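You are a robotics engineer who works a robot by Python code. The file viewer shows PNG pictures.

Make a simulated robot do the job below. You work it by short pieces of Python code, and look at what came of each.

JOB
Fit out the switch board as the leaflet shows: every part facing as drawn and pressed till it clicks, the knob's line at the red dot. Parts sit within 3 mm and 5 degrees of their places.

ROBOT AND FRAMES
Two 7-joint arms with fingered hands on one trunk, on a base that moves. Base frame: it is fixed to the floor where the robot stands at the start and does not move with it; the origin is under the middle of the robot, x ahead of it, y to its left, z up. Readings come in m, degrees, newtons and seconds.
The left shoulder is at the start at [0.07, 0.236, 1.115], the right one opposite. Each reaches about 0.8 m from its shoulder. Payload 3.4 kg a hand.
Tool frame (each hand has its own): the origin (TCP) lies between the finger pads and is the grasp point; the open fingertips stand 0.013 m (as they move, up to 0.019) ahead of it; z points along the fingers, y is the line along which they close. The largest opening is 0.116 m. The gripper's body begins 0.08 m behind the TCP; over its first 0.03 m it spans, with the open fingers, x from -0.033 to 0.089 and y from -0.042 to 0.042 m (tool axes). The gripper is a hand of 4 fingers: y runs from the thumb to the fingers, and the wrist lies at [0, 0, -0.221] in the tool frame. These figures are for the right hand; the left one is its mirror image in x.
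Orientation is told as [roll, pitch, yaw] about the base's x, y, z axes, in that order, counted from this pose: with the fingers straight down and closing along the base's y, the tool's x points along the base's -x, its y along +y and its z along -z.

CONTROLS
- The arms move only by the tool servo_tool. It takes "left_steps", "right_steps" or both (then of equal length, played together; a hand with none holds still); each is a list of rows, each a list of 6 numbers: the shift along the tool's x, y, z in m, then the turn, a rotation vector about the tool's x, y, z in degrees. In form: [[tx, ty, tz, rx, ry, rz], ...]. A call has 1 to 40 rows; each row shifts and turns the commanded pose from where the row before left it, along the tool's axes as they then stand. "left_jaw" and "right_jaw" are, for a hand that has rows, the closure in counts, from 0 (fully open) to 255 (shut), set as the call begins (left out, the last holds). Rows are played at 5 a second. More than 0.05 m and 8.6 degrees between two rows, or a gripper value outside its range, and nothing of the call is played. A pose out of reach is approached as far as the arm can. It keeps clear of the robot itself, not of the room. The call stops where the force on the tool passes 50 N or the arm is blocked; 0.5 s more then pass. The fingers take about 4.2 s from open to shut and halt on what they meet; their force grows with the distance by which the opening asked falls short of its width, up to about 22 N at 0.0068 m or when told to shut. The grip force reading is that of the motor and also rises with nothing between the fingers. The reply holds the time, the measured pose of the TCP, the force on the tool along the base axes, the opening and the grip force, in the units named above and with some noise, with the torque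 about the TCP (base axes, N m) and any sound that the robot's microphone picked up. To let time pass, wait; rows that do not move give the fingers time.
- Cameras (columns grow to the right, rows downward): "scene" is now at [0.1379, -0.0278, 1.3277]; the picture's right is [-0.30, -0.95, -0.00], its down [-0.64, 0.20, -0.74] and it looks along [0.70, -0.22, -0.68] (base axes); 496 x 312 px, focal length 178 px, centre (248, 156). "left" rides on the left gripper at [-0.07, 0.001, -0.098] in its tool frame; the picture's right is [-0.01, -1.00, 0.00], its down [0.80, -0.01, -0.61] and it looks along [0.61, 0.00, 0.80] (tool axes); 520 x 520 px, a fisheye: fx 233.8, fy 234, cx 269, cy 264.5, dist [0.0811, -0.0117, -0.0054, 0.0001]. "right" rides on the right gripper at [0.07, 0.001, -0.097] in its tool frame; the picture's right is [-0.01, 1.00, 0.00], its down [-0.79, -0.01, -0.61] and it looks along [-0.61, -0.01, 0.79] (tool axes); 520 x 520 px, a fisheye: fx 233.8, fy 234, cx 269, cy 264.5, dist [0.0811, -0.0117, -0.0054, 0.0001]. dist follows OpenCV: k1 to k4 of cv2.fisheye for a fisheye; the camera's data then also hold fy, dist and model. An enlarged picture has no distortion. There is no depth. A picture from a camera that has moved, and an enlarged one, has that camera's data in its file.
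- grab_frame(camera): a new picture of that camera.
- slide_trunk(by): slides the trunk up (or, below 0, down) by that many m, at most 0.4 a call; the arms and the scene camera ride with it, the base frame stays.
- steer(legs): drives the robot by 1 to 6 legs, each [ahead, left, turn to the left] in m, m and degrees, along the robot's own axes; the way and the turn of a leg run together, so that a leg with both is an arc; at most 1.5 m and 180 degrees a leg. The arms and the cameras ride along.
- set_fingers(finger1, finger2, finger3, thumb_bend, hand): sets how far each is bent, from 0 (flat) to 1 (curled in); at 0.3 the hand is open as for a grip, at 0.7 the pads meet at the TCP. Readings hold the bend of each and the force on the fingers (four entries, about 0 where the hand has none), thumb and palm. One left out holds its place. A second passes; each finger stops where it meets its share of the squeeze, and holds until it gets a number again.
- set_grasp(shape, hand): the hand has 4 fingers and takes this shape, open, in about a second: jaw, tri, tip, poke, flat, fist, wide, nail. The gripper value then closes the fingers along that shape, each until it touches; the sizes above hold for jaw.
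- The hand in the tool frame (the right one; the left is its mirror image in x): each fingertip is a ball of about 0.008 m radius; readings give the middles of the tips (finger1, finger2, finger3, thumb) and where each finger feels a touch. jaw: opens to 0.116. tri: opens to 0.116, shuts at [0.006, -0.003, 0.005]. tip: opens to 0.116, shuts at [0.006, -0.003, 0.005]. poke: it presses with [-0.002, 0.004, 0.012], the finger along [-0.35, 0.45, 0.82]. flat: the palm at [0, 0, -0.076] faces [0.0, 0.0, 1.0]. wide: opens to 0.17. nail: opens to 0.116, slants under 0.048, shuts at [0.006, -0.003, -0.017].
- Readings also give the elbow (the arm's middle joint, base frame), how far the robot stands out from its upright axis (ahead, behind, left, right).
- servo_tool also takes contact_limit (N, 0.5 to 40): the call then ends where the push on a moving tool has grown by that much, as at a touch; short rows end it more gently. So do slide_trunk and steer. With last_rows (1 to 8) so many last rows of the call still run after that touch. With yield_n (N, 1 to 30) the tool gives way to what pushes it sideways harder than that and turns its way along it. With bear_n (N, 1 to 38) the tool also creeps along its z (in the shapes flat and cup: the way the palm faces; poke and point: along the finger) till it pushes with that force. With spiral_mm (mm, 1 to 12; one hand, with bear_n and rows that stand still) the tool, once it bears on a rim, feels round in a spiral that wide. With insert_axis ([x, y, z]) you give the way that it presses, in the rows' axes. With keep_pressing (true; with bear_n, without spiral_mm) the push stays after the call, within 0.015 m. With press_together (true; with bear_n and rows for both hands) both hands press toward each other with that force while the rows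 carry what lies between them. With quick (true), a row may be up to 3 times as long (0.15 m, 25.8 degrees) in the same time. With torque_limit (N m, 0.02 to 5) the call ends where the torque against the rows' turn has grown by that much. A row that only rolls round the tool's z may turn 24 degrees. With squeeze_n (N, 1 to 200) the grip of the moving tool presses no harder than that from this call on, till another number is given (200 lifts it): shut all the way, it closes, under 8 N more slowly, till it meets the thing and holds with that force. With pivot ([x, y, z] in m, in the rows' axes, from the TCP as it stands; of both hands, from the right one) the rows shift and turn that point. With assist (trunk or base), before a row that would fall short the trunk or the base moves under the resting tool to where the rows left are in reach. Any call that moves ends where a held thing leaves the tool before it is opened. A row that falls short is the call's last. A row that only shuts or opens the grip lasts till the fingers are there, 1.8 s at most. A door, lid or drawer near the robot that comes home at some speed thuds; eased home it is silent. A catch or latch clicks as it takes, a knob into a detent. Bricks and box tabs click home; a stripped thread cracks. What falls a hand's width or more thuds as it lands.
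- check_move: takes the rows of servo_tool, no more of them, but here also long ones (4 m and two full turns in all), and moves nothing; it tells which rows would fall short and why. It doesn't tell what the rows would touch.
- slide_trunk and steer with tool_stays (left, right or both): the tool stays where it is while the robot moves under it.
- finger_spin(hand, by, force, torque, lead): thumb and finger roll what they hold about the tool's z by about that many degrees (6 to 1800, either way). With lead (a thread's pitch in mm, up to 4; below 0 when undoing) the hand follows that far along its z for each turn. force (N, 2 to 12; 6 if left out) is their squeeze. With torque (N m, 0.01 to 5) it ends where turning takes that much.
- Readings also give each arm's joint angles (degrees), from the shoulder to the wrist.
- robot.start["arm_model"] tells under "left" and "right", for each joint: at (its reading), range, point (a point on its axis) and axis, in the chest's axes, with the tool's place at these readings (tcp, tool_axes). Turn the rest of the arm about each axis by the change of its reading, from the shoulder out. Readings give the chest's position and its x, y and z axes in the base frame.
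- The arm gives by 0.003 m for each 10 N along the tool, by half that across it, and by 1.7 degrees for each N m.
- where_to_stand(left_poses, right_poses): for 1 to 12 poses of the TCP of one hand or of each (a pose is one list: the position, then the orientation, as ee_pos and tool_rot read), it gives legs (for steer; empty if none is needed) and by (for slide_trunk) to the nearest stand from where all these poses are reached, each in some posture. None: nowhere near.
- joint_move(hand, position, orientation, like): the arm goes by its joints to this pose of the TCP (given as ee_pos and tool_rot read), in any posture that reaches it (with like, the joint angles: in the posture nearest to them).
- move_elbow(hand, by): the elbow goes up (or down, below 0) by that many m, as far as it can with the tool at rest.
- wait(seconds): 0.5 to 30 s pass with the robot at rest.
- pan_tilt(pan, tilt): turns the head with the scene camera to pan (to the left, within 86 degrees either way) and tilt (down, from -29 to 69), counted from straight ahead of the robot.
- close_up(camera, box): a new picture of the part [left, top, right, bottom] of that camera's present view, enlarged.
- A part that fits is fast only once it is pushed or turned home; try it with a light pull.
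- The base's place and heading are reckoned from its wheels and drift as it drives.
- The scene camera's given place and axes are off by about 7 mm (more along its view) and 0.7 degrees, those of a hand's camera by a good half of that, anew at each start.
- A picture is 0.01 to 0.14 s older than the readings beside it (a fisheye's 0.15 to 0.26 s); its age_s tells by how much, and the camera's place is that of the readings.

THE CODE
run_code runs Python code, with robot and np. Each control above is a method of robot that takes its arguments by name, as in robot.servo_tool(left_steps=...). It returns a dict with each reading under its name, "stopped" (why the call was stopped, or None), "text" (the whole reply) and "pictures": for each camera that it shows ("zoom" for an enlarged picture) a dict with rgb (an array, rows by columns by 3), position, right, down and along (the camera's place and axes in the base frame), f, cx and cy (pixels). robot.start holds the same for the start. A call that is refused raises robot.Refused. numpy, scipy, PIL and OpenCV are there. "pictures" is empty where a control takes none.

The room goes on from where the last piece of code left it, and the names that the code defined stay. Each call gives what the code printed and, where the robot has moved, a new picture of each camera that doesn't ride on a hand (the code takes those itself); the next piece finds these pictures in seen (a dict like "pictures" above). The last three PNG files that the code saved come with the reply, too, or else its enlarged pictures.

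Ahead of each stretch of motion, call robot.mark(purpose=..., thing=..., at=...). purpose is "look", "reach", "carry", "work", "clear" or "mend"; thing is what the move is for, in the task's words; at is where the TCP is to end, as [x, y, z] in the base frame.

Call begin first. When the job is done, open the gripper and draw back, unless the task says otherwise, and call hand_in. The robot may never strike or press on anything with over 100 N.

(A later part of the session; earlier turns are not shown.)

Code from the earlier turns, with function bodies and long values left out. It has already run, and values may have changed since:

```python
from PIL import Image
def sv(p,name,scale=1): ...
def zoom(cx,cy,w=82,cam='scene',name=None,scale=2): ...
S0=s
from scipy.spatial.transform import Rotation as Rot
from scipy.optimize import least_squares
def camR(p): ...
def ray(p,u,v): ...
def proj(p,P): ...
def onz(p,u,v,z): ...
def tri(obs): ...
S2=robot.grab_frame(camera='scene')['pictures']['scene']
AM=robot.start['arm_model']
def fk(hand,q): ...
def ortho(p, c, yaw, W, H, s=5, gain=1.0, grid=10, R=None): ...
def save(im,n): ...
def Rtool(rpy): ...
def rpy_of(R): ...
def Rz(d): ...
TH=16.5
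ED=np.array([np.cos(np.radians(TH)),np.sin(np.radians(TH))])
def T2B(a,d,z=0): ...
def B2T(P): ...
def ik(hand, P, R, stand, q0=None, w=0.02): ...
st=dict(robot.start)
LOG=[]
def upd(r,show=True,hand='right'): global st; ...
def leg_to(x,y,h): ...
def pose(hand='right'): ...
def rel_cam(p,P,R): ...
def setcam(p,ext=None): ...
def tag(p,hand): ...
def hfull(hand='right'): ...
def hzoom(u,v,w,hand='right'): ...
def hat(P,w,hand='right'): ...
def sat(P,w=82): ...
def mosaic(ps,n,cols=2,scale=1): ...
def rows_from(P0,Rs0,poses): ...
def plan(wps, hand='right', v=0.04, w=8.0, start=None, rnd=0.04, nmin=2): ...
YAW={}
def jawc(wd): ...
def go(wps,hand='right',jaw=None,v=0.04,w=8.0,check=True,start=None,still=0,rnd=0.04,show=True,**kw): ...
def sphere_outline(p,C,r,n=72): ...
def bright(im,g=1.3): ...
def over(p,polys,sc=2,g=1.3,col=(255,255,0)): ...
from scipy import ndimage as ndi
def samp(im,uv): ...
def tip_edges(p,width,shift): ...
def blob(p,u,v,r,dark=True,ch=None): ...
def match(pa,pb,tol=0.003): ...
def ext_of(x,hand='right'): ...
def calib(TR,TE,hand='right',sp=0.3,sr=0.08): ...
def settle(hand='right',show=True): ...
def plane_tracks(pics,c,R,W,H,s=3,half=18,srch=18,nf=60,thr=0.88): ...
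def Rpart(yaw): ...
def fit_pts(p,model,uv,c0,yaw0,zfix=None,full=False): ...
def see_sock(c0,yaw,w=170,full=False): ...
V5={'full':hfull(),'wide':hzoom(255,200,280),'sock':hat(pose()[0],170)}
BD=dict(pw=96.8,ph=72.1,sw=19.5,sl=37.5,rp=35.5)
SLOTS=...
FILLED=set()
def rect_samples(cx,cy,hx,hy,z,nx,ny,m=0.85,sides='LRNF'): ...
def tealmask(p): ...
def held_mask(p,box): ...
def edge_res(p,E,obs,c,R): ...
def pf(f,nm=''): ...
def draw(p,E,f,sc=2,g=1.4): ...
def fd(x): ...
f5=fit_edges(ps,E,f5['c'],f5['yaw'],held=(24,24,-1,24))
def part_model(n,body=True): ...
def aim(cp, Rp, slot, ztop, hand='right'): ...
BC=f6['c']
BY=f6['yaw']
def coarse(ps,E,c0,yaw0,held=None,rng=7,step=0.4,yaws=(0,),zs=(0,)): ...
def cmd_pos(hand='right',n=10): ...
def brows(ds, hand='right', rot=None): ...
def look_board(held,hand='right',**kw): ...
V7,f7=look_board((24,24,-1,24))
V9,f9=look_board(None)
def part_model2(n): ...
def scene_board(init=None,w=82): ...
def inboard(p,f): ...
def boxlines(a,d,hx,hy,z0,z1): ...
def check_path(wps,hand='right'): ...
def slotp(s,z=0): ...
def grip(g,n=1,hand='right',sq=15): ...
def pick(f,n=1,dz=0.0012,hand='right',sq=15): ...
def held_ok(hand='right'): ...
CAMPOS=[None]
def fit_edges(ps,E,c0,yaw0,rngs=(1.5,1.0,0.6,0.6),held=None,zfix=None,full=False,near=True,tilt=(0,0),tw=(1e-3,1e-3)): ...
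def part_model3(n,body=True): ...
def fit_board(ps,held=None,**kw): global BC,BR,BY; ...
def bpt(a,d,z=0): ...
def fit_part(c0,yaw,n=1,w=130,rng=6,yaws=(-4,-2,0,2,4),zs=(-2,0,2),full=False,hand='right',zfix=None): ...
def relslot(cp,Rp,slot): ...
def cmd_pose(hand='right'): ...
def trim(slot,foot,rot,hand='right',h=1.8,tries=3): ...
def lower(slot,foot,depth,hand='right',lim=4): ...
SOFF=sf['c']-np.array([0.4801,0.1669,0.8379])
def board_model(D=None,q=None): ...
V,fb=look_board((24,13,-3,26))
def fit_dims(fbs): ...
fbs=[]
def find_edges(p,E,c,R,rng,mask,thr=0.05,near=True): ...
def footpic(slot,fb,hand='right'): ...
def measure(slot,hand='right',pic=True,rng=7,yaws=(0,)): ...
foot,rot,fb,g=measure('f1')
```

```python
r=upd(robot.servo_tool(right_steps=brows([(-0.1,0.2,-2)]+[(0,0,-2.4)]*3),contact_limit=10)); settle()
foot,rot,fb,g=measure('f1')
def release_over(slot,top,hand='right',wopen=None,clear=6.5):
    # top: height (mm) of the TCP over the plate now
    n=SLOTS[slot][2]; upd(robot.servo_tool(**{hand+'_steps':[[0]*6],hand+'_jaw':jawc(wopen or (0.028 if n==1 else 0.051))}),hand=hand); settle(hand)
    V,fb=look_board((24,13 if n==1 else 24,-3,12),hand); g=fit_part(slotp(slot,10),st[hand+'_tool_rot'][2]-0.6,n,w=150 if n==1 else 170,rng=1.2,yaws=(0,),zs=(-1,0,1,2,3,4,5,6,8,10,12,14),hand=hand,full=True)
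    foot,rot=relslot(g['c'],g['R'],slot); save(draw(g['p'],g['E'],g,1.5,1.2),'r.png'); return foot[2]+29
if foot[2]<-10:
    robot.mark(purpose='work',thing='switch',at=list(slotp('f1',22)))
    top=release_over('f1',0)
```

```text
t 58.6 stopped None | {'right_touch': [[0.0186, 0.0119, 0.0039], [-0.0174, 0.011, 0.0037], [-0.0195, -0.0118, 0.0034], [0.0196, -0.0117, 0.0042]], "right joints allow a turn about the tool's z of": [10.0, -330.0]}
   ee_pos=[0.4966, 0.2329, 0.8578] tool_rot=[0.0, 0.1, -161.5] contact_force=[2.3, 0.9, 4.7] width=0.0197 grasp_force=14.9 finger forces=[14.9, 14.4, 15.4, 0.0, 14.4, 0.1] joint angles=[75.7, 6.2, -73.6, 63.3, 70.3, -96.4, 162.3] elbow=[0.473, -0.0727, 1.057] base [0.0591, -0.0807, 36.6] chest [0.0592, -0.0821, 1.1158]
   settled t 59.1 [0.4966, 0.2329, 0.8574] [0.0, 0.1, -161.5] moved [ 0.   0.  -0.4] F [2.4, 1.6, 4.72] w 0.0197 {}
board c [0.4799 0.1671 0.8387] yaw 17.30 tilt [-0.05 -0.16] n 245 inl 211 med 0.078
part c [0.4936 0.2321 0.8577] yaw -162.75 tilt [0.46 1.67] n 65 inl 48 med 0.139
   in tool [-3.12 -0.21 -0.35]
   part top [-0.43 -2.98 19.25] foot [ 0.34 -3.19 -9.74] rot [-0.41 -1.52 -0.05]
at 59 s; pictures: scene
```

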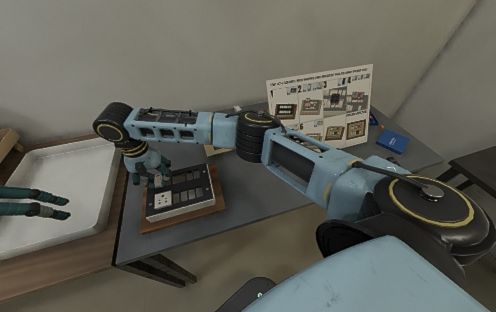

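```python
def fit_part(c0,yaw,n=1,w=130,rng=6,yaws=(-4,-2,0,2,4),zs=(-2,0,2),full=False,hand='right',zfix=None,body=True):
    p=hat(c0,w,hand); E=part_model3(n,body); c,y=coarse([p],E[E[:,8]==0],c0,yaw,rng=rng,yaws=yaws,zs=zs)
    f=fit_edges([p],E,c,y,rngs=(1.2,0.8,0.6,0.6),full=full,zfix=zfix,tw=(0.8,0.1)); pf(f,'part'); f['p']=p
    P,R=pose(hand); f['intool']=R.T@(f['c']-P)*1000; print('   in tool',f['intool'].round(2)); return f
def release_over(slot,hand='right',wopen=None):
    n=SLOTS[slot][2]; upd(robot.servo_tool(**{hand+'_steps':[[0]*6],hand+'_jaw':jawc(wopen or (0.028 if n==1 else 0.051))}),hand=hand); settle(hand)
    V,fb=look_board((24,13 if n==1 else 24,-3,18),hand); g=fit_part(slotp(slot,10),st[hand+'_tool_rot'][2]-0.6,n,w=150 if n==1 else 170,rng=1.2,yaws=(0,),zs=(-1,0,1,2,3,4,5,6,8,10,12,14),hand=hand,full=True,body=False)
    foot,rot=relslot(g['c'],g['R'],slot); save(draw(g['p'],g['E'],g,1.5,1.2),'r%d.png'%len(LOG)); return foot[2]+29
robot.mark(purpose='work',thing='switch',at=list(slotp('f1',22)))
top=release_over('f1')
```

```text
t 60.8 stopped None | {'left_mean force': [-0.2, 0.04, 0.22], 'right_mean force': [-0.06, -0.17, 0.02], "right joints allow a turn about the tool's z of": [10.0, -330.0]}
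   ee_pos=[0.497, 0.2318, 0.8572] tool_rot=[0.2, -0.2, -161.5] contact_force=[-0.9, 0.2, 0.6] width=0.0282 grasp_force=0.0 finger forces=[0.1, 0.0, 0.1, 0.1, 0.0, 0.1] joint angles=[75.7, 6.1, -73.5, 63.2, 70.4, -96.5, 162.2] elbow=[0.473, -0.0727, 1.057] base [0.059, -0.0807, 36.6] chest [0.0592, -0.082, 1.1157]
   settled t 61.3 [0.497, 0.2319, 0.8572] [0.2, -0.2, -161.5] moved [0.  0.1 0. ] F [0.18, 0.01, -0.22] w 0.0285 {}
board c [0.4805 0.1662 0.8389] yaw 17.26 tilt [-0.21 -0.26] n 254 inl 197 med 0.103
part c [0.4958 0.2313 0.8538] yaw -162.12 tilt [-0.25  1.29] n 80 inl 61 med 0.036
   in tool [-1.34  0.16  3.39]
   part top [-0.05 -1.46 15.32] foot [  0.47  -1.22 -13.68] rot [ 0.46 -1.03  0.62]
at 61 s; pictures: scene, r37.png
```

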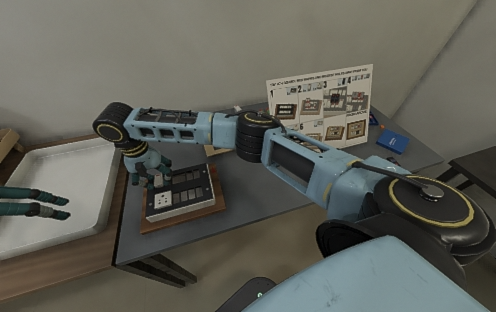

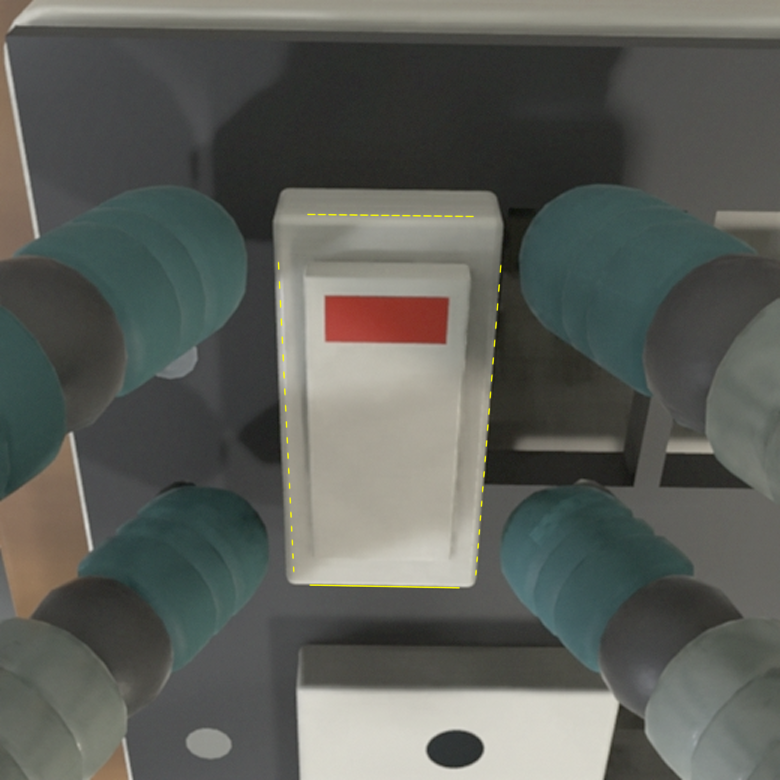

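```python
def press(slot,top,hand='right',lim=25,off=(0,0),extra=3,wclose=255):
    P,R=pose(hand); q=BR.T@(P-slotp(slot))*1000; up=top+extra+13+2.5-q[2]
    upd(robot.servo_tool(**{hand+'_steps':brows([(0,0,up*0.35),(0,0,up*0.45),(off[0]-q[0],off[1]-q[1],up*0.2)],hand)}),False)
    upd(robot.servo_tool(**{hand+'_steps':[[0]*6],hand+'_jaw':wclose}),False)
    L=top+extra+2.5-9+11; n=int(np.ceil(L/2.2))
    r=upd(robot.servo_tool(**{hand+'_steps':brows([(0,0,-L/n)]*n,hand)},contact_limit=lim),hand=hand); settle(hand)
    return r
def seatcheck(slots,hand='right',rng=5):
    V,fb=look_board((24,13,-3,12),hand,rng=rng); A=inboard(V['mid'],fb)
    L=[l for s_ in slots for l in boxlines(SLOTS[s_][0],SLOTS[s_][1]*BD['rp'],(23*SLOTS[s_][2]-1)/2,22.5,0,9)]
    sp,sf=scene_board(BC+SOFF); B=inboard(sat(sf['c']+sf['R']@BR.T@(slotp(slots[0],5)-BC),60),sf)
    mosaic([over(A,[proj(A,l) for l in L],1.5,1.2),over(B,[proj(B,l) for l in L],2)],'s%d.png'%len(LOG))
r=press('f1',17.5)
FILLED.add('f1'); seatcheck(['f1','sock'])
```

```text
t 67.2 stopped stopped in row 12 (right hand): the force on the tool changed by as much as was asked; the commanded pose now lies on the row's line, as far along as the tool got | {"right joints allow a turn about the tool's z of": [10.0, -330.0], 'heard': 'snap', 'stopped in row 12 (right hand)': "the force on the tool changed by as much as was asked; the commanded pose now lies on the row's line, as far along as the tool got"}
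   ee_pos=[0.4962, 0.2317, 0.8635] tool_rot=[0.0, 0.5, -161.4] contact_force=[-1.9, -2.5, 3.0] width=0.0 grasp_force=15.3 finger forces=[0.0, 0.1, 0.1, 0.0, 0.0, 0.1] joint angles=[75.8, 6.3, -72.6, 63.9, 69.7, -97.3, 162.3] elbow=[0.4696, -0.0742, 1.0581] base [0.059, -0.0807, 36.6] chest [0.0588, -0.0824, 1.1156]
   settled t 67.7 [0.4961, 0.2317, 0.8636] [0.0, 0.4, -161.4] moved [-0.1  0.   0.1] F [-0.5, -2.37, 3.27] w 0.0 {}
board c [0.4794 0.1664 0.8384] yaw 17.19 tilt [-0.16 -0.24] n 250 inl 228 med 0.058
scene c [0.4911 0.1564 0.8365] yaw 16.23 tilt [ 0.73 -0.73] n 1349 inl 1002 med 0.109
at 68 s; pictures: scene, s41.png
```

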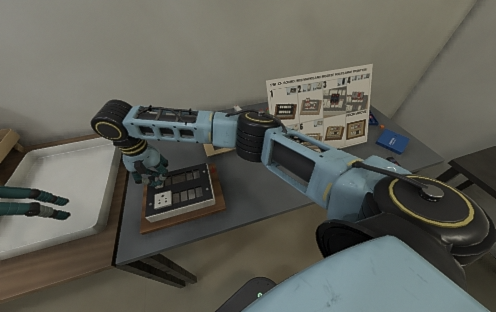

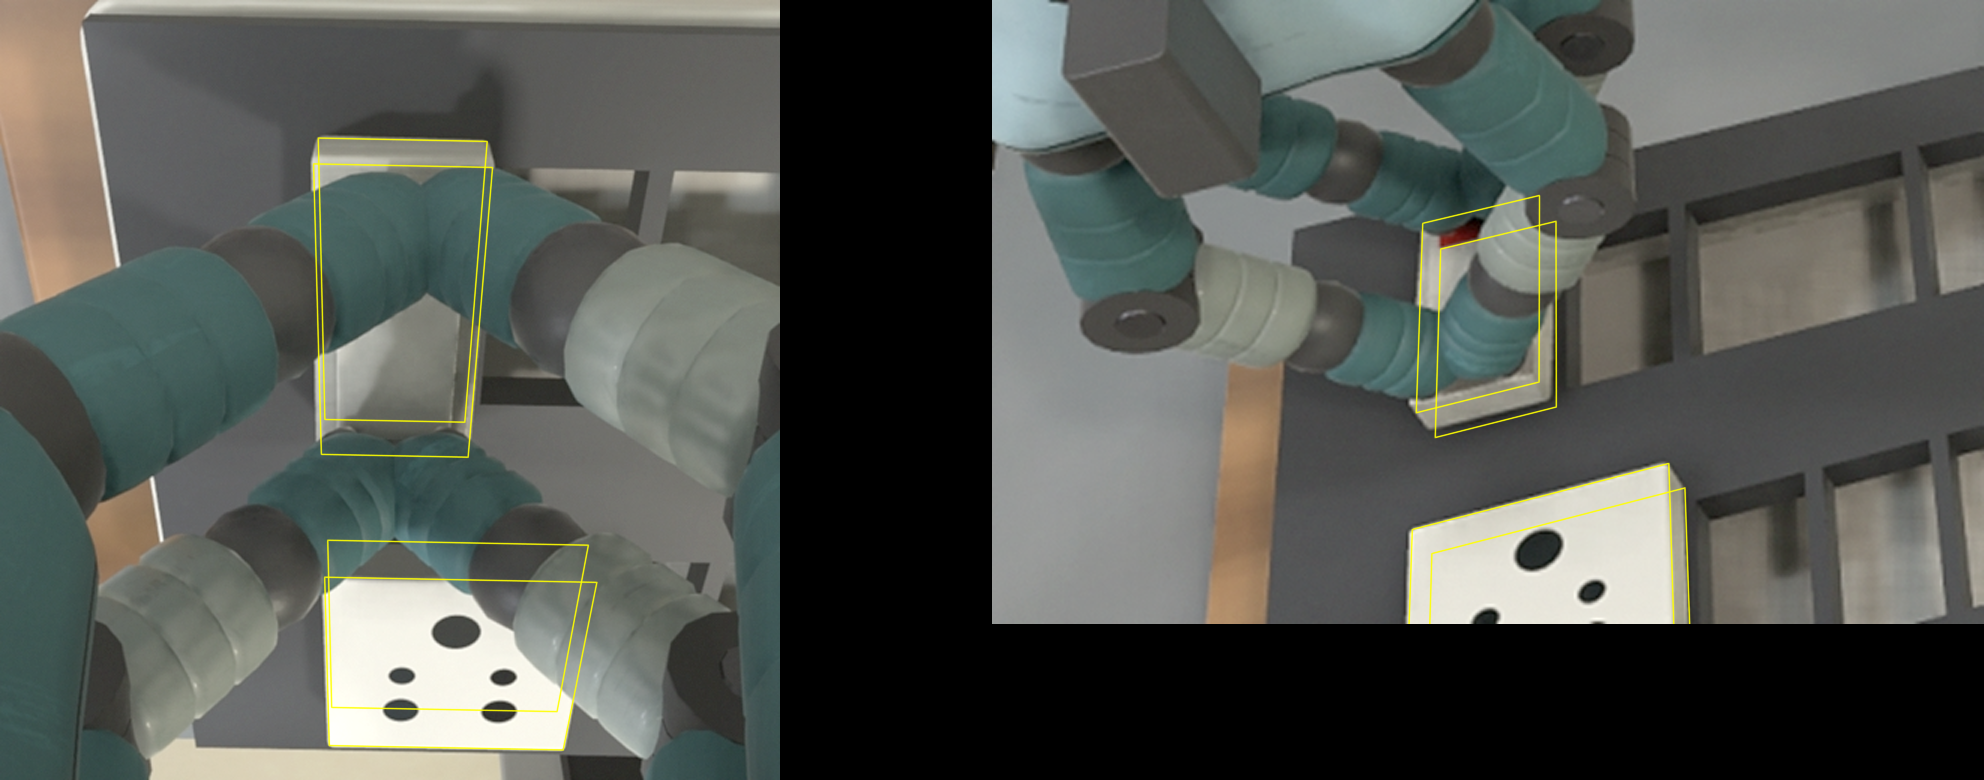

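```python
r=upd(robot.servo_tool(right_steps=brows([(0,1,2.5),(0,5,0.5),(0,5,0)])),False)
r=upd(robot.servo_tool(right_steps=brows([(0,0,-2.2)]*8),contact_limit=25)); settle()
seatcheck(['f1','sock'])
```

```text
t 71.2 stopped stopped in row 8 (right hand): the force on the tool changed by as much as was asked; the commanded pose now lies on the row's line, as far along as the tool got | {'right_touch': [None, [-0.0148, 0.0046, 0.0098], None, None], "right joints allow a turn about the tool's z of": [10.0, -330.0], 'stopped in row 8 (right hand)': "the force on the tool changed by as much as was asked; the commanded pose now lies on the row's line, as far along as the tool got"}
   ee_pos=[0.5056, 0.2352, 0.8605] tool_rot=[0.0, -0.4, -161.3] contact_force=[-0.5, -1.5, 5.4] width=0.0 grasp_force=3.5 finger forces=[0.0, 7.1, 0.0, 0.0, 0.0, 0.1] joint angles=[76.1, 4.7, -71.7, 59.0, 69.5, -97.0, 158.9] elbow=[0.4657, -0.0656, 1.0585] base [0.059, -0.0807, 36.6] chest [0.0574, -0.0832, 1.115]
   settled t 71.7 [0.5056, 0.2349, 0.8605] [0.0, -0.3, -161.4] moved [ 0.  -0.3  0. ] F [-0.69, -1.27, 5.19] w 0.0 {}
board c [0.4786 0.1661 0.8368] yaw 17.14 tilt [-0.07 -0.26] n 230 inl 176 med 0.119
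scene c [0.491  0.1565 0.8365] yaw 16.25 tilt [ 0.85 -0.71] n 1433 inl 1013 med 0.142
at 72 s; pictures: scene, s44.png
```

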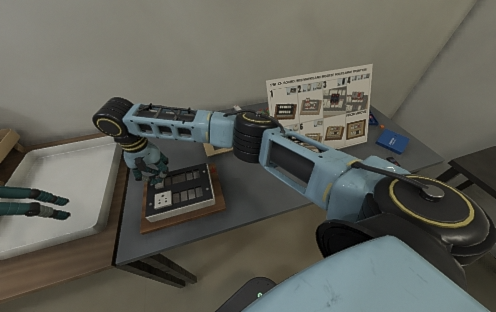

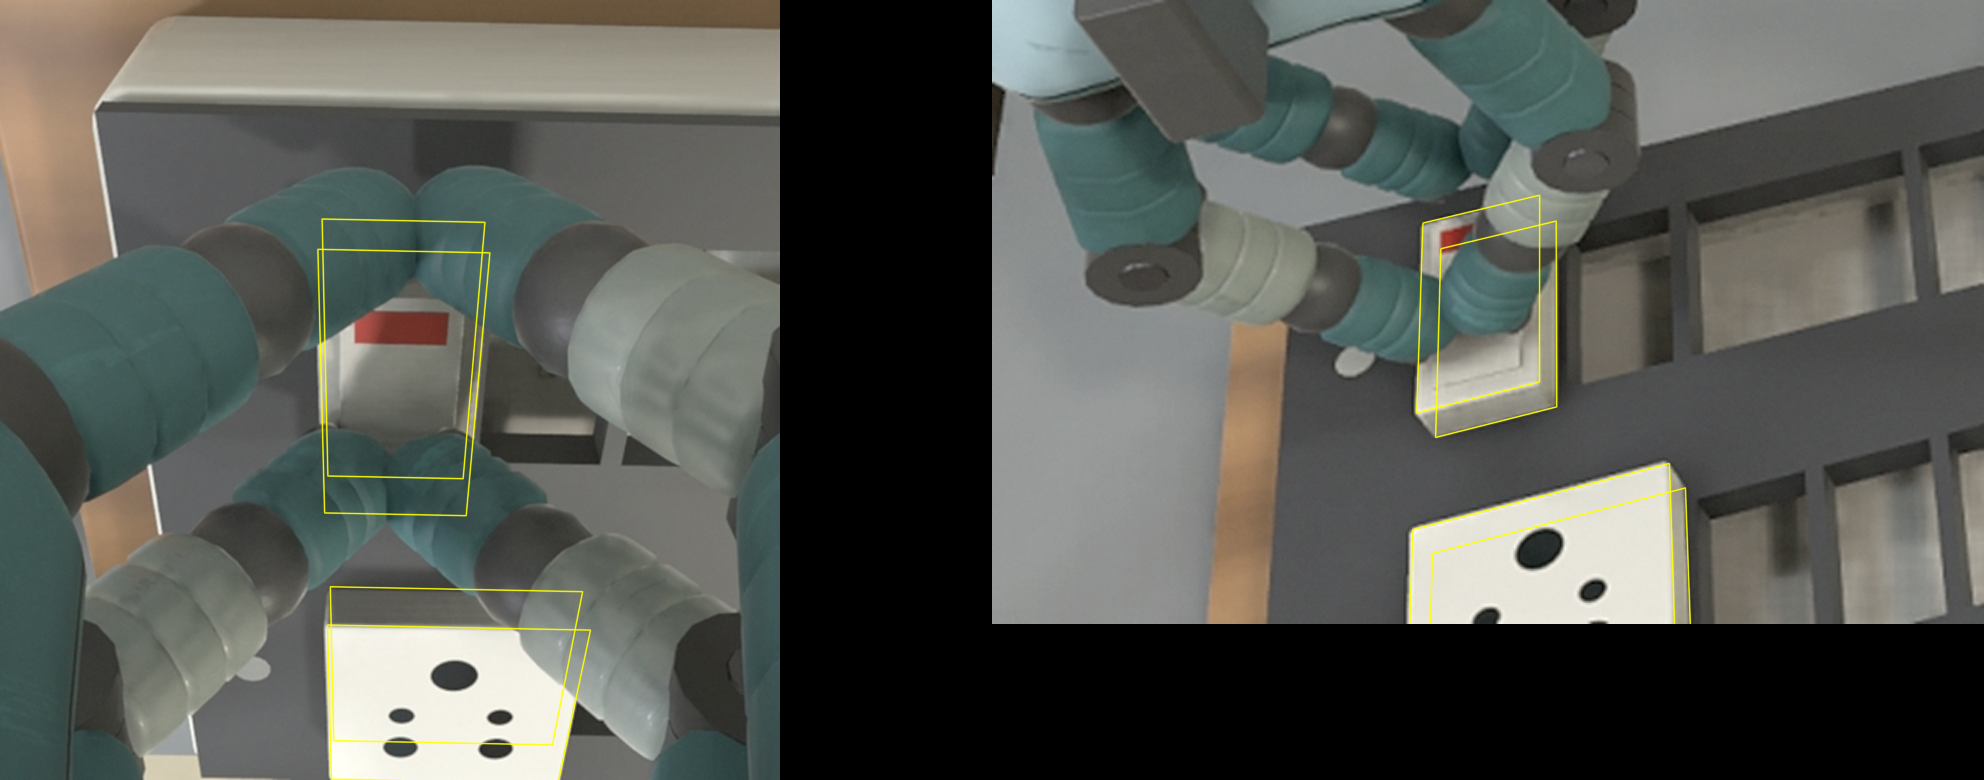

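```python
sp,sf=scene_board(BC+SOFF)
BC0=np.array([0.4795,0.1665,0.8379]); BY0=17.1
sfm=dict(c=sf['c'],R=Rpart(sf['yaw'])@Rot.from_rotvec([0.5,-0.78,0],degrees=True).as_matrix())
def corr(p,sf,c=None,R=None):
    c=BC0 if c is None else c; R=Rpart(BY0) if R is None else R
    q=inboard(p,sf); M=R@camR(q); q['position']=c+R@q['position']; q['right'],q['down'],q['along']=M.T; return q
s=robot.grab_frame(camera='scene')['pictures']['scene']; sc_=corr(s,sfm)
SERR=(camR(s).T@(sc_['position']-s['position']),camR(s).T@camR(sc_)); print(SERR[0],Rot.from_matrix(SERR[1]).as_rotvec(degrees=True))
def scorr(p):
    q=dict(p); M=camR(p); q['position']=np.array(p['position'])+M@SERR[0]; q['right'],q['down'],q['along']=(M@SERR[1]).T; return q
def onleaf(p,u,v):
    o,d=ray(p,u,v); n=np.r_[ED,-0.572]; P0=T2B(0.7,0.1766,0.794); return o+d*((P0-o)@n)/(d@n)
for u,v in [(670,292),(918,222),(743,513),(955,411)]: print(B2T(onleaf(scorr(S0),u/3,v/3)))
q=scorr(sat([0.96,-0.02,0.8],70)); q2=scorr(sat([0.54,-0.28,0.8],70)); q3=scorr(sat([0.78,0.02,0.8],82))
mosaic([ortho(q,[0.945,-0.01,0.8105],17,100,100,s=5),ortho(q2,[0.5345,-0.273,0.8105],-44,100,100,s=5),ortho(q3,[0.76,0.03,0.80],17,300,240,s=2.5)],'a.png',3)
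```

```text
scene c [0.491  0.1564 0.8365] yaw 16.24 tilt [ 0.85 -0.72] n 1431 inl 1014 med 0.140
[-0.0004 -0.0002 -0.0036] [-0.7134 -1.0125 -0.2442]
[0.5225 0.3211 1.0467]
[0.942  0.3217 1.0477]
[0.5274 0.1722 0.7863]
[0.9507 0.1706 0.7836]
at 72 s; pictures: none, as the robot has not moved
```

View /workdir/runs/start0/a.png

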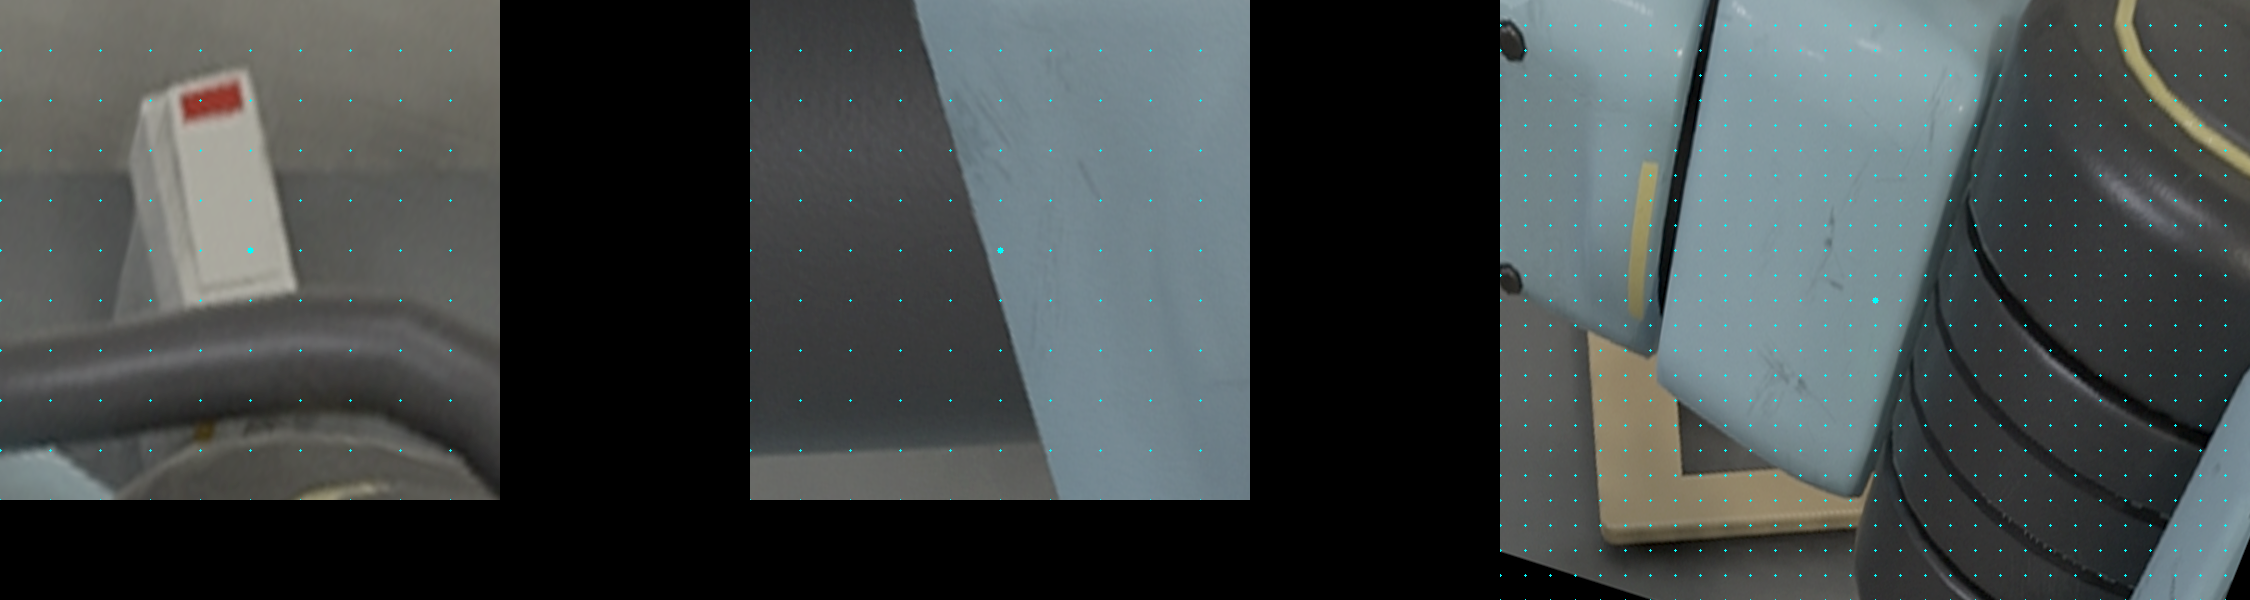

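```python
p=scorr(S2)
for u,v in [(607,405),(610,430),(594,315),(617,375),(738,435),(683,375),(630,268)]:
    o,d=ray(p,u/3,v/3); Q=o+d*(-0.479-o[1])/d[1]; print((u,v),Q-[0.3313,-0.479,0.9592])
F=np.array([B2T(onz(p,u/3,v/3,0)) for u,v in [(720,522),(900,530),(1100,540),(1222,545),(1350,675)]]); print(F)
for pp,pts in ((p,[(385,0),(450,215),(510,428)]),(scorr(S0),[(1115,10),(1000,340)])):
  for u,v in pts:
    o,d=ray(pp,u/3,v/3); ot=B2T(o); dt=B2T(o+d)-ot; print('corner',[ (ot+dt*(aw-ot[0])/dt[0]) for aw in (F[:4,0].mean(),1.85)])
print('back edge',[B2T(onz(scorr(S0),u/3,v/3,0.7815)) for u,v in [(330,462),(500,410),(680,355),(945,325),(1127,420)]])
im=Image.fromarray(bright(S2['rgb'],1.3)).crop((100,0,480,240)).resize((1520,960),Image.LANCZOS); im.save('w1.png')
q=sat(T2B(0.2,0.6,0.78),82); save(over(q,[],2,1.5),'w2.png')
```

```text
(607, 405) [ 0.0524 -0.      0.1199]
(610, 430) [0.0542 0.     0.09  ]
(594, 315) [ 0.0492 -0.      0.213 ]
(617, 375) [0.0347 0.     0.156 ]
(738, 435) [-0.0894  0.      0.1156]
(683, 375) [-0.0365  0.      0.1681]
(630, 268) [0.0051 0.     0.2583]
[[ 1.8076 -0.0937  0.    ]
 [ 1.8114 -0.7618  0.    ]
 [ 1.8095 -1.4702  0.    ]
 [ 1.8142 -1.8891  0.    ]
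 [ 1.3009 -1.9115  0.    ]]
corner [array([1.8107, 0.6072, 1.4945]), array([1.85  , 0.6312, 1.4985])]
corner [array([1.8107, 0.6067, 1.0561]), array([1.85  , 0.6307, 1.0486])]
corner [array([1.8107, 0.6218, 0.3822]), array([1.85  , 0.6461, 0.3571])]
corner [array([1.8107, 0.6206, 1.2535]), array([1.85  , 0.6425, 1.2515])]
corner [array([1.8107, 0.6138, 0.4337]), array([1.85  , 0.6356, 0.4109])]
back edge [array([0.057 , 0.6142, 0.7815]), array([0.311 , 0.6036, 0.7815]), array([0.6513, 0.5893, 0.7815]), array([1.1681, 0.3852, 0.7815]), array([ 1.1683, -0.0004,  0.7815])]
at 72 s; pictures: w1.png, w2.png
```

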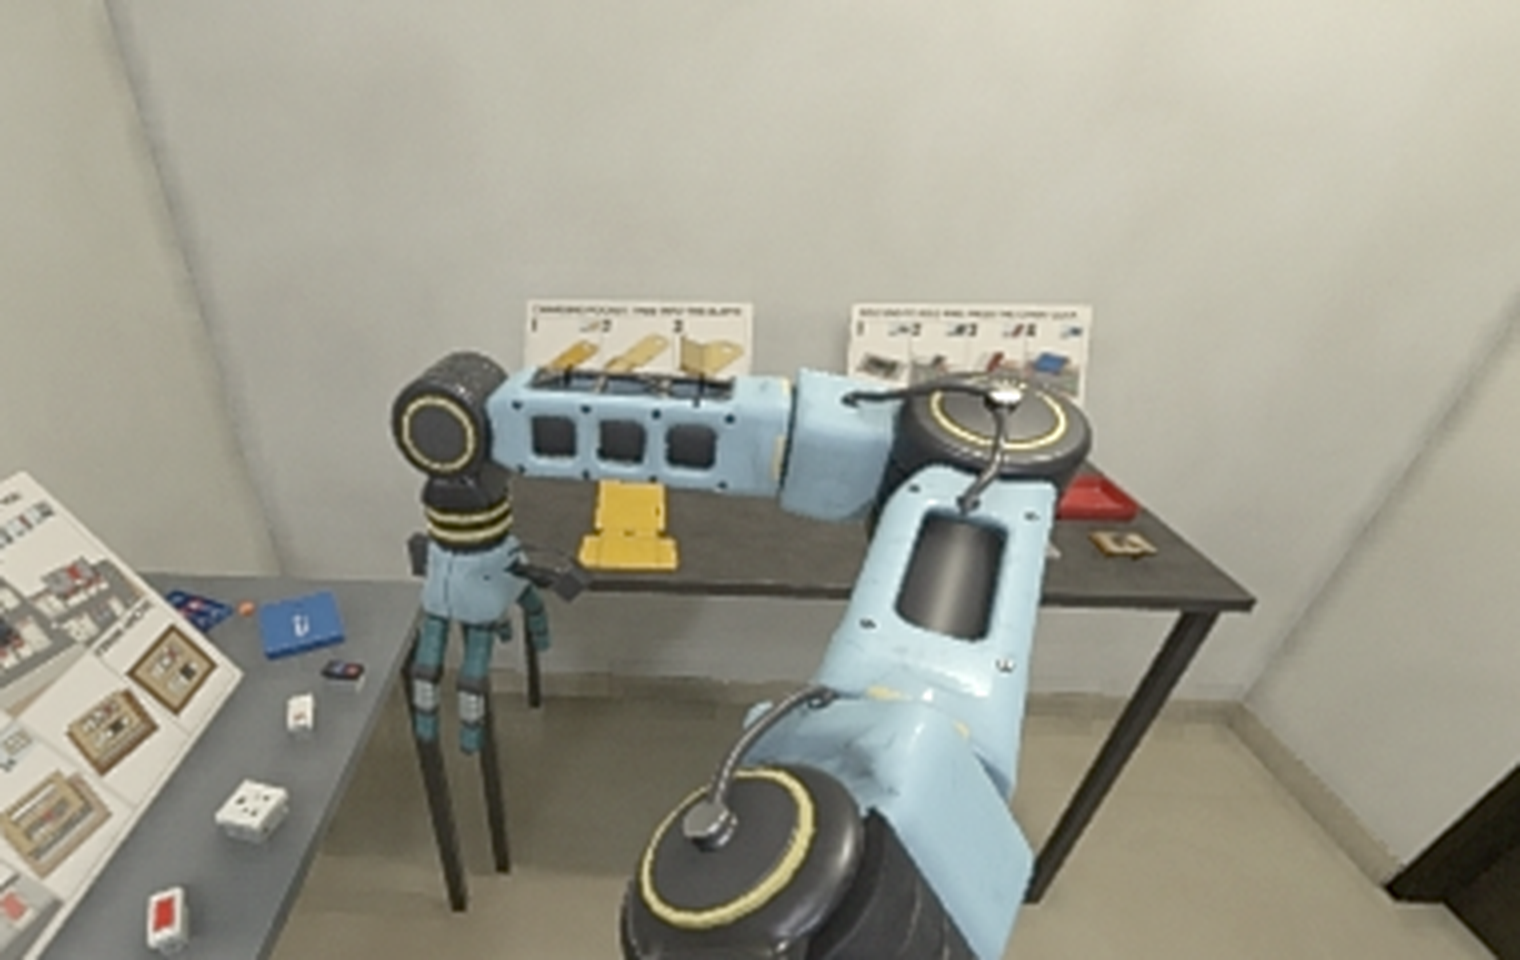

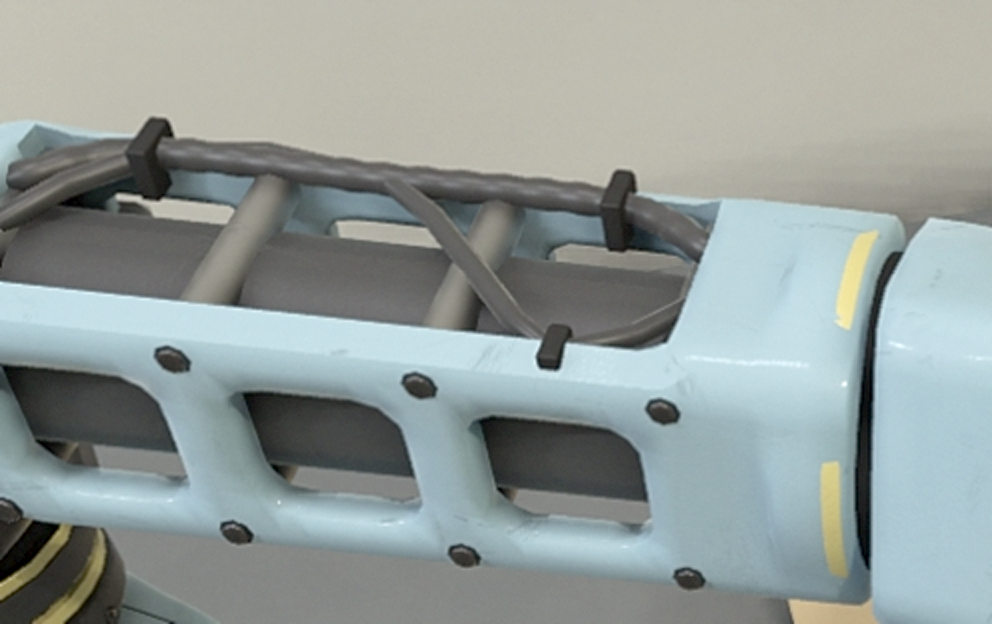

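```python
SB=np.r_[T2B(0.45,-0.07)[:2],TH+25,1.115+0.18]
for nm,P_,yw in (('far',[0.9547,-0.0008,0.812],31),('f2',slotp('f2',15),17),('n3',slotp('n3',15),17),('n6',slotp('n6',15),17),('hid',T2B(0.85,0.5,0.812),17)):
    q,e,pts=ik('right',np.array(P_),Rtool([0,0,yw]),SB); print(nm,q.round(0),round(e,2),B2T(pts[3]))
robot.mark(purpose='clear',thing='switch',at=list(pose()[0]+[0,0,0.04]))
rr,Qr=plan([(pose()[0]+[0,0,0.03],[0,0,-161]),(pose()[0]+[0,-0.06,0.05],[0,0,-90])],'right',rnd=0.01)
x0,y0,h0=st['robot x, y, heading']
rl,Ql=plan([(np.array([x0,y0,0])+Rz(h0)@[0.28,0.46,0.96],[0,0,h0+20])],'left')
n=max(len(rr),len(rl)); rr+=[[0.]*6]*(n-len(rr)); rl+=[[0.]*6]*(n-len(rl))
c=robot.check_move(left_steps=rl,right_steps=rr); print(n,c['text']); assert 'every row is in reach' in c['text']
r=upd(robot.servo_tool(left_steps=rl,right_steps=rr,right_jaw=jawc(0.036))); YAW['right']=-90; print(r['left_ee_pos'],r['left_elbow'])
settle()
sp,sf=scene_board(BC+SOFF); B=inboard(sat(sf['c']+sf['R']@[-0.045,0,0],60),sf)
def slotlines(slots): return [l for s_ in slots for l in boxlines(SLOTS[s_][0],SLOTS[s_][1]*BD['rp'],(23*SLOTS[s_][2]-1)/2,22.5,0,9)]
save(over(B,[proj(B,l) for l in slotlines(FILLED)],2.5),'c1.png')
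q=scorr(sat([0.96,-0.02,0.8],70)); q3=scorr(sat([0.78,0.02,0.8],82)); COV0=q3
mosaic([ortho(q,[0.9547,-0.0008,0.8105],31,100,100,s=5),ortho(q3,[0.76,0.03,0.80],17,300,240,s=3)],'c2.png',2)
```

```text
far [ 54.  28. -70.  46.  66. -69. -62.] 0.0 [0.6414 0.3258 1.1527]
f2 [ 52. -22. -90.  51.  54. -79.  11.] 0.05 [0.4377 0.2114 1.1458]
n3 [ 46. -19. -93.  65.  47. -84.  22.] 0.04 [0.4524 0.203  1.1225]
n6 [ 49.  -5. -99.  88.  50. -85.  32.] 0.01 [0.5011 0.252  1.1169]
hid [ 12.  69. -36.  59.  83. -60. -86.] 0.0 [0.8411 0.238  1.189 ]
12 every row is in reach
left fingertips at the last pose, as now bent (base frame): [[-0.034, 0.508, 0.956], [-0.055, 0.476, 0.956], [0.055, 0.403, 0.956], [0.076, 0.435, 0.956]]
right fingertips at the last pose, as now bent (base frame): [[0.514, 0.194, 0.906], [0.511, 0.156, 0.907], [0.498, 0.156, 0.906], [0.501, 0.194, 0.906]]
t 75.2 stopped None | {"left joints allow a turn about the tool's z of": [110.0, -230.0], "right joints allow a turn about the tool's z of": [80.0, -260.0]}
   ee_pos=[0.5055, 0.1753, 0.9104] tool_rot=[0.4, 0.1, -90.1] contact_force=[-0.1, -0.4, 0.8] width=0.0361 grasp_force=0.1 finger forces=[0.0, 0.1, 0.0, 0.0, 0.0, 0.0] joint angles=[78.7, 19.6, -71.8, 81.4, 76.6, -102.1, 95.5] elbow=[0.503, -0.1261, 1.0748] base [0.059, -0.0807, 36.6] chest [0.0583, -0.0831, 1.1173]
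[0.0108, 0.454, 0.9602] [-0.2537, 0.2994, 1.1597]
   settled t 75.7 [0.5055, 0.1754, 0.9104] [0.4, 0.1, -90.1] moved [0.  0.1 0. ] F [0.16, 0.22, 0.02] w 0.0361 {}
scene c [0.4911 0.1564 0.8366] yaw 16.24 tilt [ 0.72 -0.72] n 1385 inl 1041 med 0.115
at 76 s; pictures: scene, c1.png, c2.png
```

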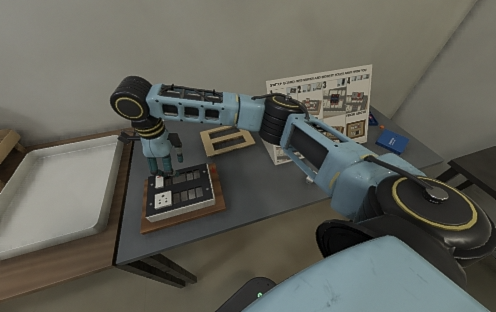

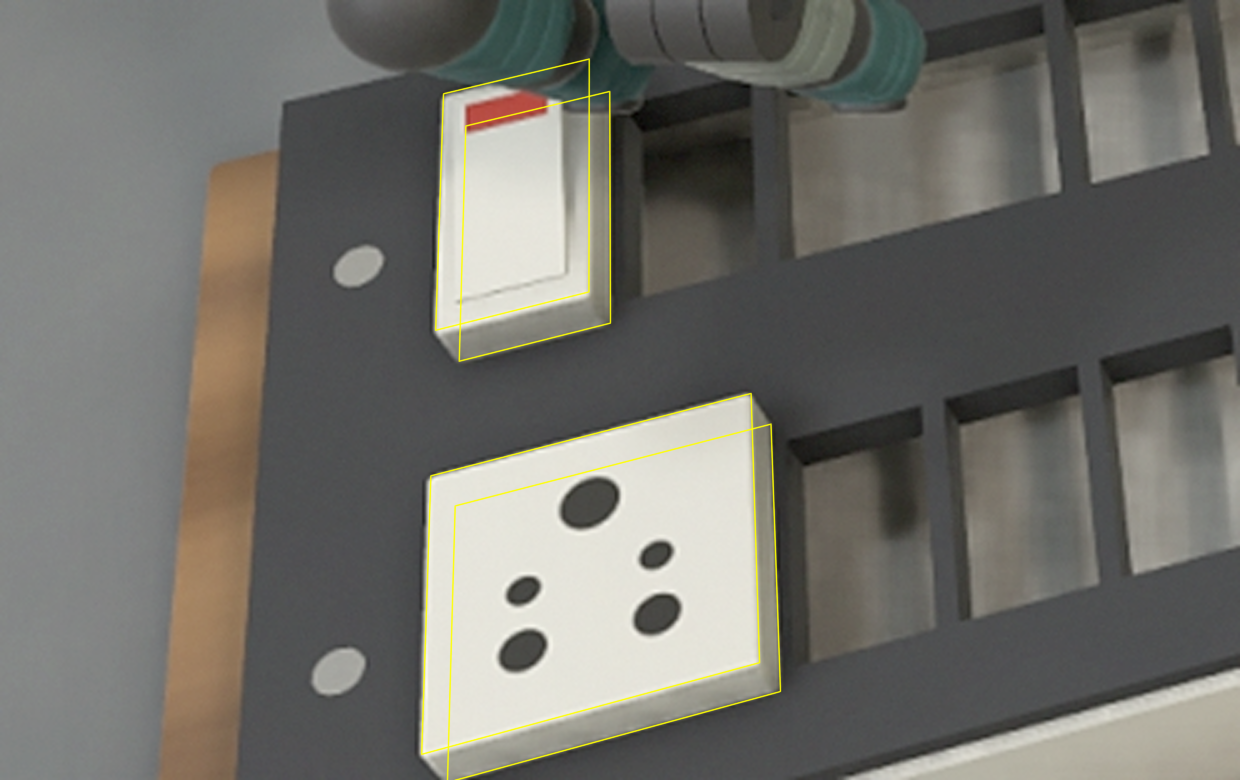

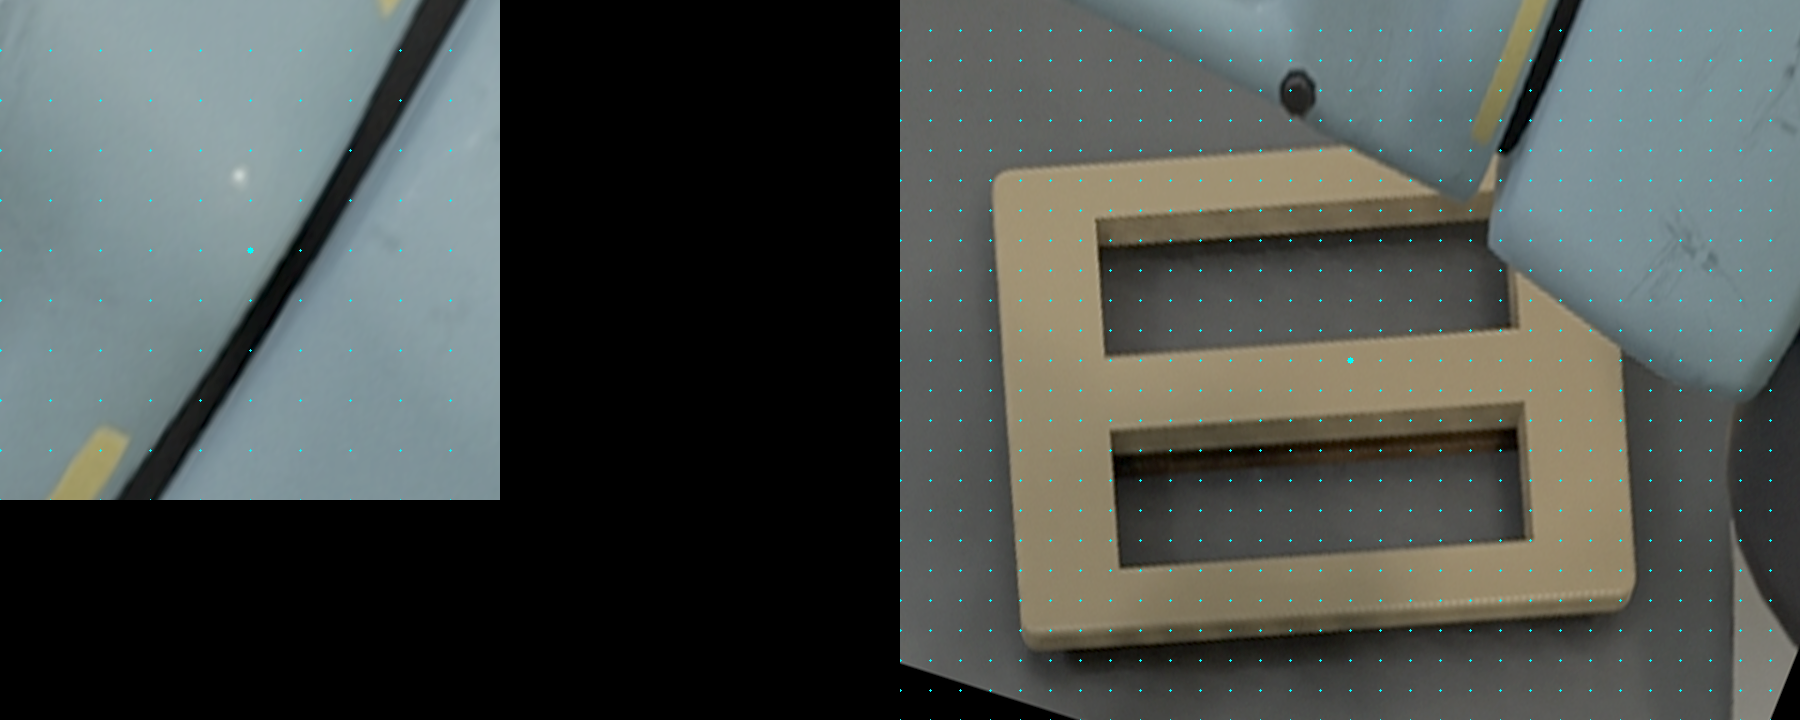

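```python
ga=np.linspace(0.52,0.952,45)
LEAF=np.array([T2B(a,0.172+t*0.15,0.783+t*0.266) for a in ga for t in np.linspace(0,1,30)]+[T2B(a,0.38-t*0.058,0.783+t*0.266) for a in ga for t in np.linspace(0,1,28)])
from scipy.spatial import cKDTree
LT=cKDTree(LEAF)
def clear(pts,P):
    t=np.linspace(0,1,15)[:,None]
    up=LT.query(pts[1]+(pts[3]-pts[1])*t)[0].min()-0.06; el=LT.query(pts[3])[0]-0.07; fa=(LT.query(pts[3]+(pts[5]-pts[3])*t)[0]-(0.06-0.015*t[:,0])).min(); hd=LT.query(pts[5]+(P-pts[5])*t)[0].min()-0.05
    return np.array([up,el,fa,hd]).round(3)
def sim_path(Q,q0,stand,hand='right',k=0.0):
    # least-motion tracking of tool poses Q (n,6); returns joints and link points
    Rb=Rz(stand[2]); o=np.array([stand[0],stand[1],stand[3]]); q=np.array(q0,float); rg=np.array(AM[hand]['range']); out=[]
    for x in Q:
        Pc=Rb.T@(x[:3]-o); Rc=Rb.T@Rtool(x[3:])
        for it in range(12):
            p,R,pts,ax=fk(hand,q); e=np.r_[Pc-p,0.3*Rot.from_matrix(Rc@R.T).as_rotvec()]
            J=np.vstack([np.cross(ax,p-pts).T,0.3*ax.T]); q=np.clip(q+np.degrees(J.T@np.linalg.solve(J@J.T+1e-5*np.eye(6),e)),rg[:,0],rg[:,1])
        out.append((q.copy(),pts@Rb.T+o,np.linalg.norm(e)))
    return out
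def lin(K,n=12): 
    K=np.array([np.r_[p,e] for p,e in K],float); return np.vstack([np.linspace(a,b,n) for a,b in zip(K[:-1],K[1:])])
qn=st['right_joint angles']
for a,d,h,z in [(0.45,-0.07,35,1.30),(0.42,-0.08,40,1.33),(0.48,-0.08,45,1.33),(0.38,-0.07,25,1.30),(0.52,-0.09,55,1.33)]:
    S_=np.r_[T2B(a,d)[:2],TH+h,z]; p,R,_,_=fk('right',qn); P0=Rz(S_[2])@p+[S_[0],S_[1],z]; y0=rpy_of(Rz(S_[2])@R)[2]; print((a,d,h,z),'start',B2T(P0))
    Q=lin([(P0,[0,0,y0]),([0.9547,0,0.9],[0,0,31]),([0.9547,0,0.812],[0,0,31]),([0.9547,0,0.92],[0,0,31]),(slotp('f2',80),[0,0,17]),(slotp('f2',15),[0,0,17])])
    o=sim_path(Q,qn,S_)
    for i in (0,23,59): print('   ',o[i][0].round(0),B2T(o[i][1][3]),clear(o[i][1],Q[i,:3]),round(o[i][2],4))
    print('    min',np.min([clear(x[1],y[:3]) for x,y in zip(o,Q)],0))
```

```text
(0.45, -0.07, 35, 1.3) start [0.2067 0.3848 1.0947]
    [  79.   19.  -72.   81.   77. -102.   95.] [0.5057 0.3738 1.2576] [0.154 0.145 0.155 0.273] 0.0
    [ 54.  48. -83.  62.  78. -61. -54.] [0.66   0.3633 1.1842] [0.081 0.071 0.074 0.13 ] 0.0
    [ 55.  -7. -92.  66.  57. -79.  21.] [0.4263 0.2638 1.1468] [0.087 0.077 0.087 0.328] 0.0
    min [0.065 0.055 0.065 0.117]
(0.42, -0.08, 40, 1.33) start [0.1379 0.3519 1.1247]
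    [  79.   19.  -72.   81.   77. -102.   95.] [0.4368 0.367  1.2876] [0.194 0.187 0.197 0.341] 0.0
    [ 48.  55. -83.  60.  82. -54. -58.] [0.6294 0.3611 1.2134] [0.109 0.099 0.091 0.13 ] 0.0
    [ 51.   5. -91.  76.  52. -77.  25.] [0.4168 0.2835 1.1561] [0.094 0.084 0.094 0.328] 0.0
    min [0.084 0.074 0.084 0.117]
(0.48, -0.08, 45, 1.33) start [0.1614 0.3257 1.1247]
    [  79.   19.  -72.   81.   77. -102.   95.] [0.4578 0.3667 1.2876] [0.189 0.181 0.191 0.317] 0.0
    [ 48.  55. -83.  61.  82. -55. -53.] [0.6484 0.3777 1.2126] [0.113 0.103 0.098 0.13 ] 0.0
    [ 53.  -1. -89.  62.  56. -75.  22.] [0.4195 0.2654 1.1677] [0.106 0.096 0.106 0.328] 0.0
    min [0.088 0.078 0.088 0.117]
(0.38, -0.07, 25, 1.3) start [0.2193 0.4202 1.0947]
    [  79.   19.  -72.   81.   77. -102.   95.] [0.5119 0.3574 1.2576] [0.152 0.142 0.152 0.27 ] 0.0
    [ 56.  40. -83.  54.  78. -63. -64.] [0.6248 0.3295 1.1776] [0.069 0.059 0.055 0.13 ] 0.0
    [ 53.  -4. -95.  78.  54. -81.  21.] [0.4286 0.2647 1.1363] [0.079 0.069 0.079 0.328] 0.0
    min [0.058 0.048 0.055 0.117]
(0.52, -0.09, 55, 1.33) start [0.1358 0.2542 1.1247]
    [  79.   19.  -72.   81.   77. -102.   95.] [0.4205 0.3461 1.2876] [0.196 0.19  0.2   0.347] 0.0
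    [ 44.  64. -83.  63.  87. -51. -50.] [0.6464 0.3922 1.2274] [0.132 0.122 0.113 0.13 ] 0.0
    [ 54.   6. -86.  62.  58. -74.  24.] [0.4157 0.2718 1.1725] [0.109 0.099 0.109 0.328] 0.0
    min [0.098 0.088 0.098 0.117]
at 76 s; pictures: none, as the robot has not moved
```

```python
robot.mark(purpose='reach',thing='switch',at=[0.9547,-0.0008,0.812])
r=upd(robot.slide_trunk(by=0.21))
SB=np.r_[T2B(0.48,-0.10)[:2],TH+45]
r=upd(robot.steer(legs=[leg_to(*SB)])); YAW['right']=st['right_tool_rot'][2]
print(B2T(np.array(st['robot x, y, heading'][:2])),B2T(np.array(st['right_ee_pos'])),B2T(np.array(st['left_ee_pos'])))
settle()
S3=robot.grab_frame(camera='scene')['pictures']['scene']; sv(S3,'d1.png',3); H=hfull(); sv(H,'d2.png',2)
```

```text
t 78.9 stopped None | {}
   ee_pos=[0.5067, 0.1753, 1.1195] tool_rot=[0.4, 0.1, -90.1] contact_force=[0.1, 0.3, 0.5] width=0.0361 grasp_force=0.1 finger forces=[0.0, 0.0, 0.0, 0.1, 0.1, 0.0] joint angles=[79.0, 19.8, -72.2, 81.5, 77.0, -101.9, 95.7] elbow=[0.5042, -0.1268, 1.284] base [0.059, -0.0807, 36.6] chest [0.0578, -0.0827, 1.3274]
t 81.8 stopped None | {}
   ee_pos=[0.6277, 0.2278, 1.1201] tool_rot=[0.3, 0.1, -65.1] contact_force=[0.0, 0.3, -0.6] width=0.0361 grasp_force=0.0 finger forces=[0.0, 0.0, 0.0, 0.0, 0.1, 0.0] joint angles=[79.1, 19.7, -72.2, 81.5, 77.0, -101.9, 95.8] elbow=[0.7566, -0.0473, 1.2866] base [0.3332, -0.1967, 61.9] chest [0.3312, -0.1948, 1.3282]
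[ 0.4851 -0.1007  0.    ] [0.1617 0.3022 1.1201] [-0.0425 -0.2293  1.1698]
   settled t 82.3 [0.6293, 0.2283, 1.1207] [0.3, 0.1, -65.1] moved [1.6 0.5 0.6] F [0.3, -0.1, -0.27] w 0.0361 {}
at 82 s; pictures: scene, d1.png, d2.png
```

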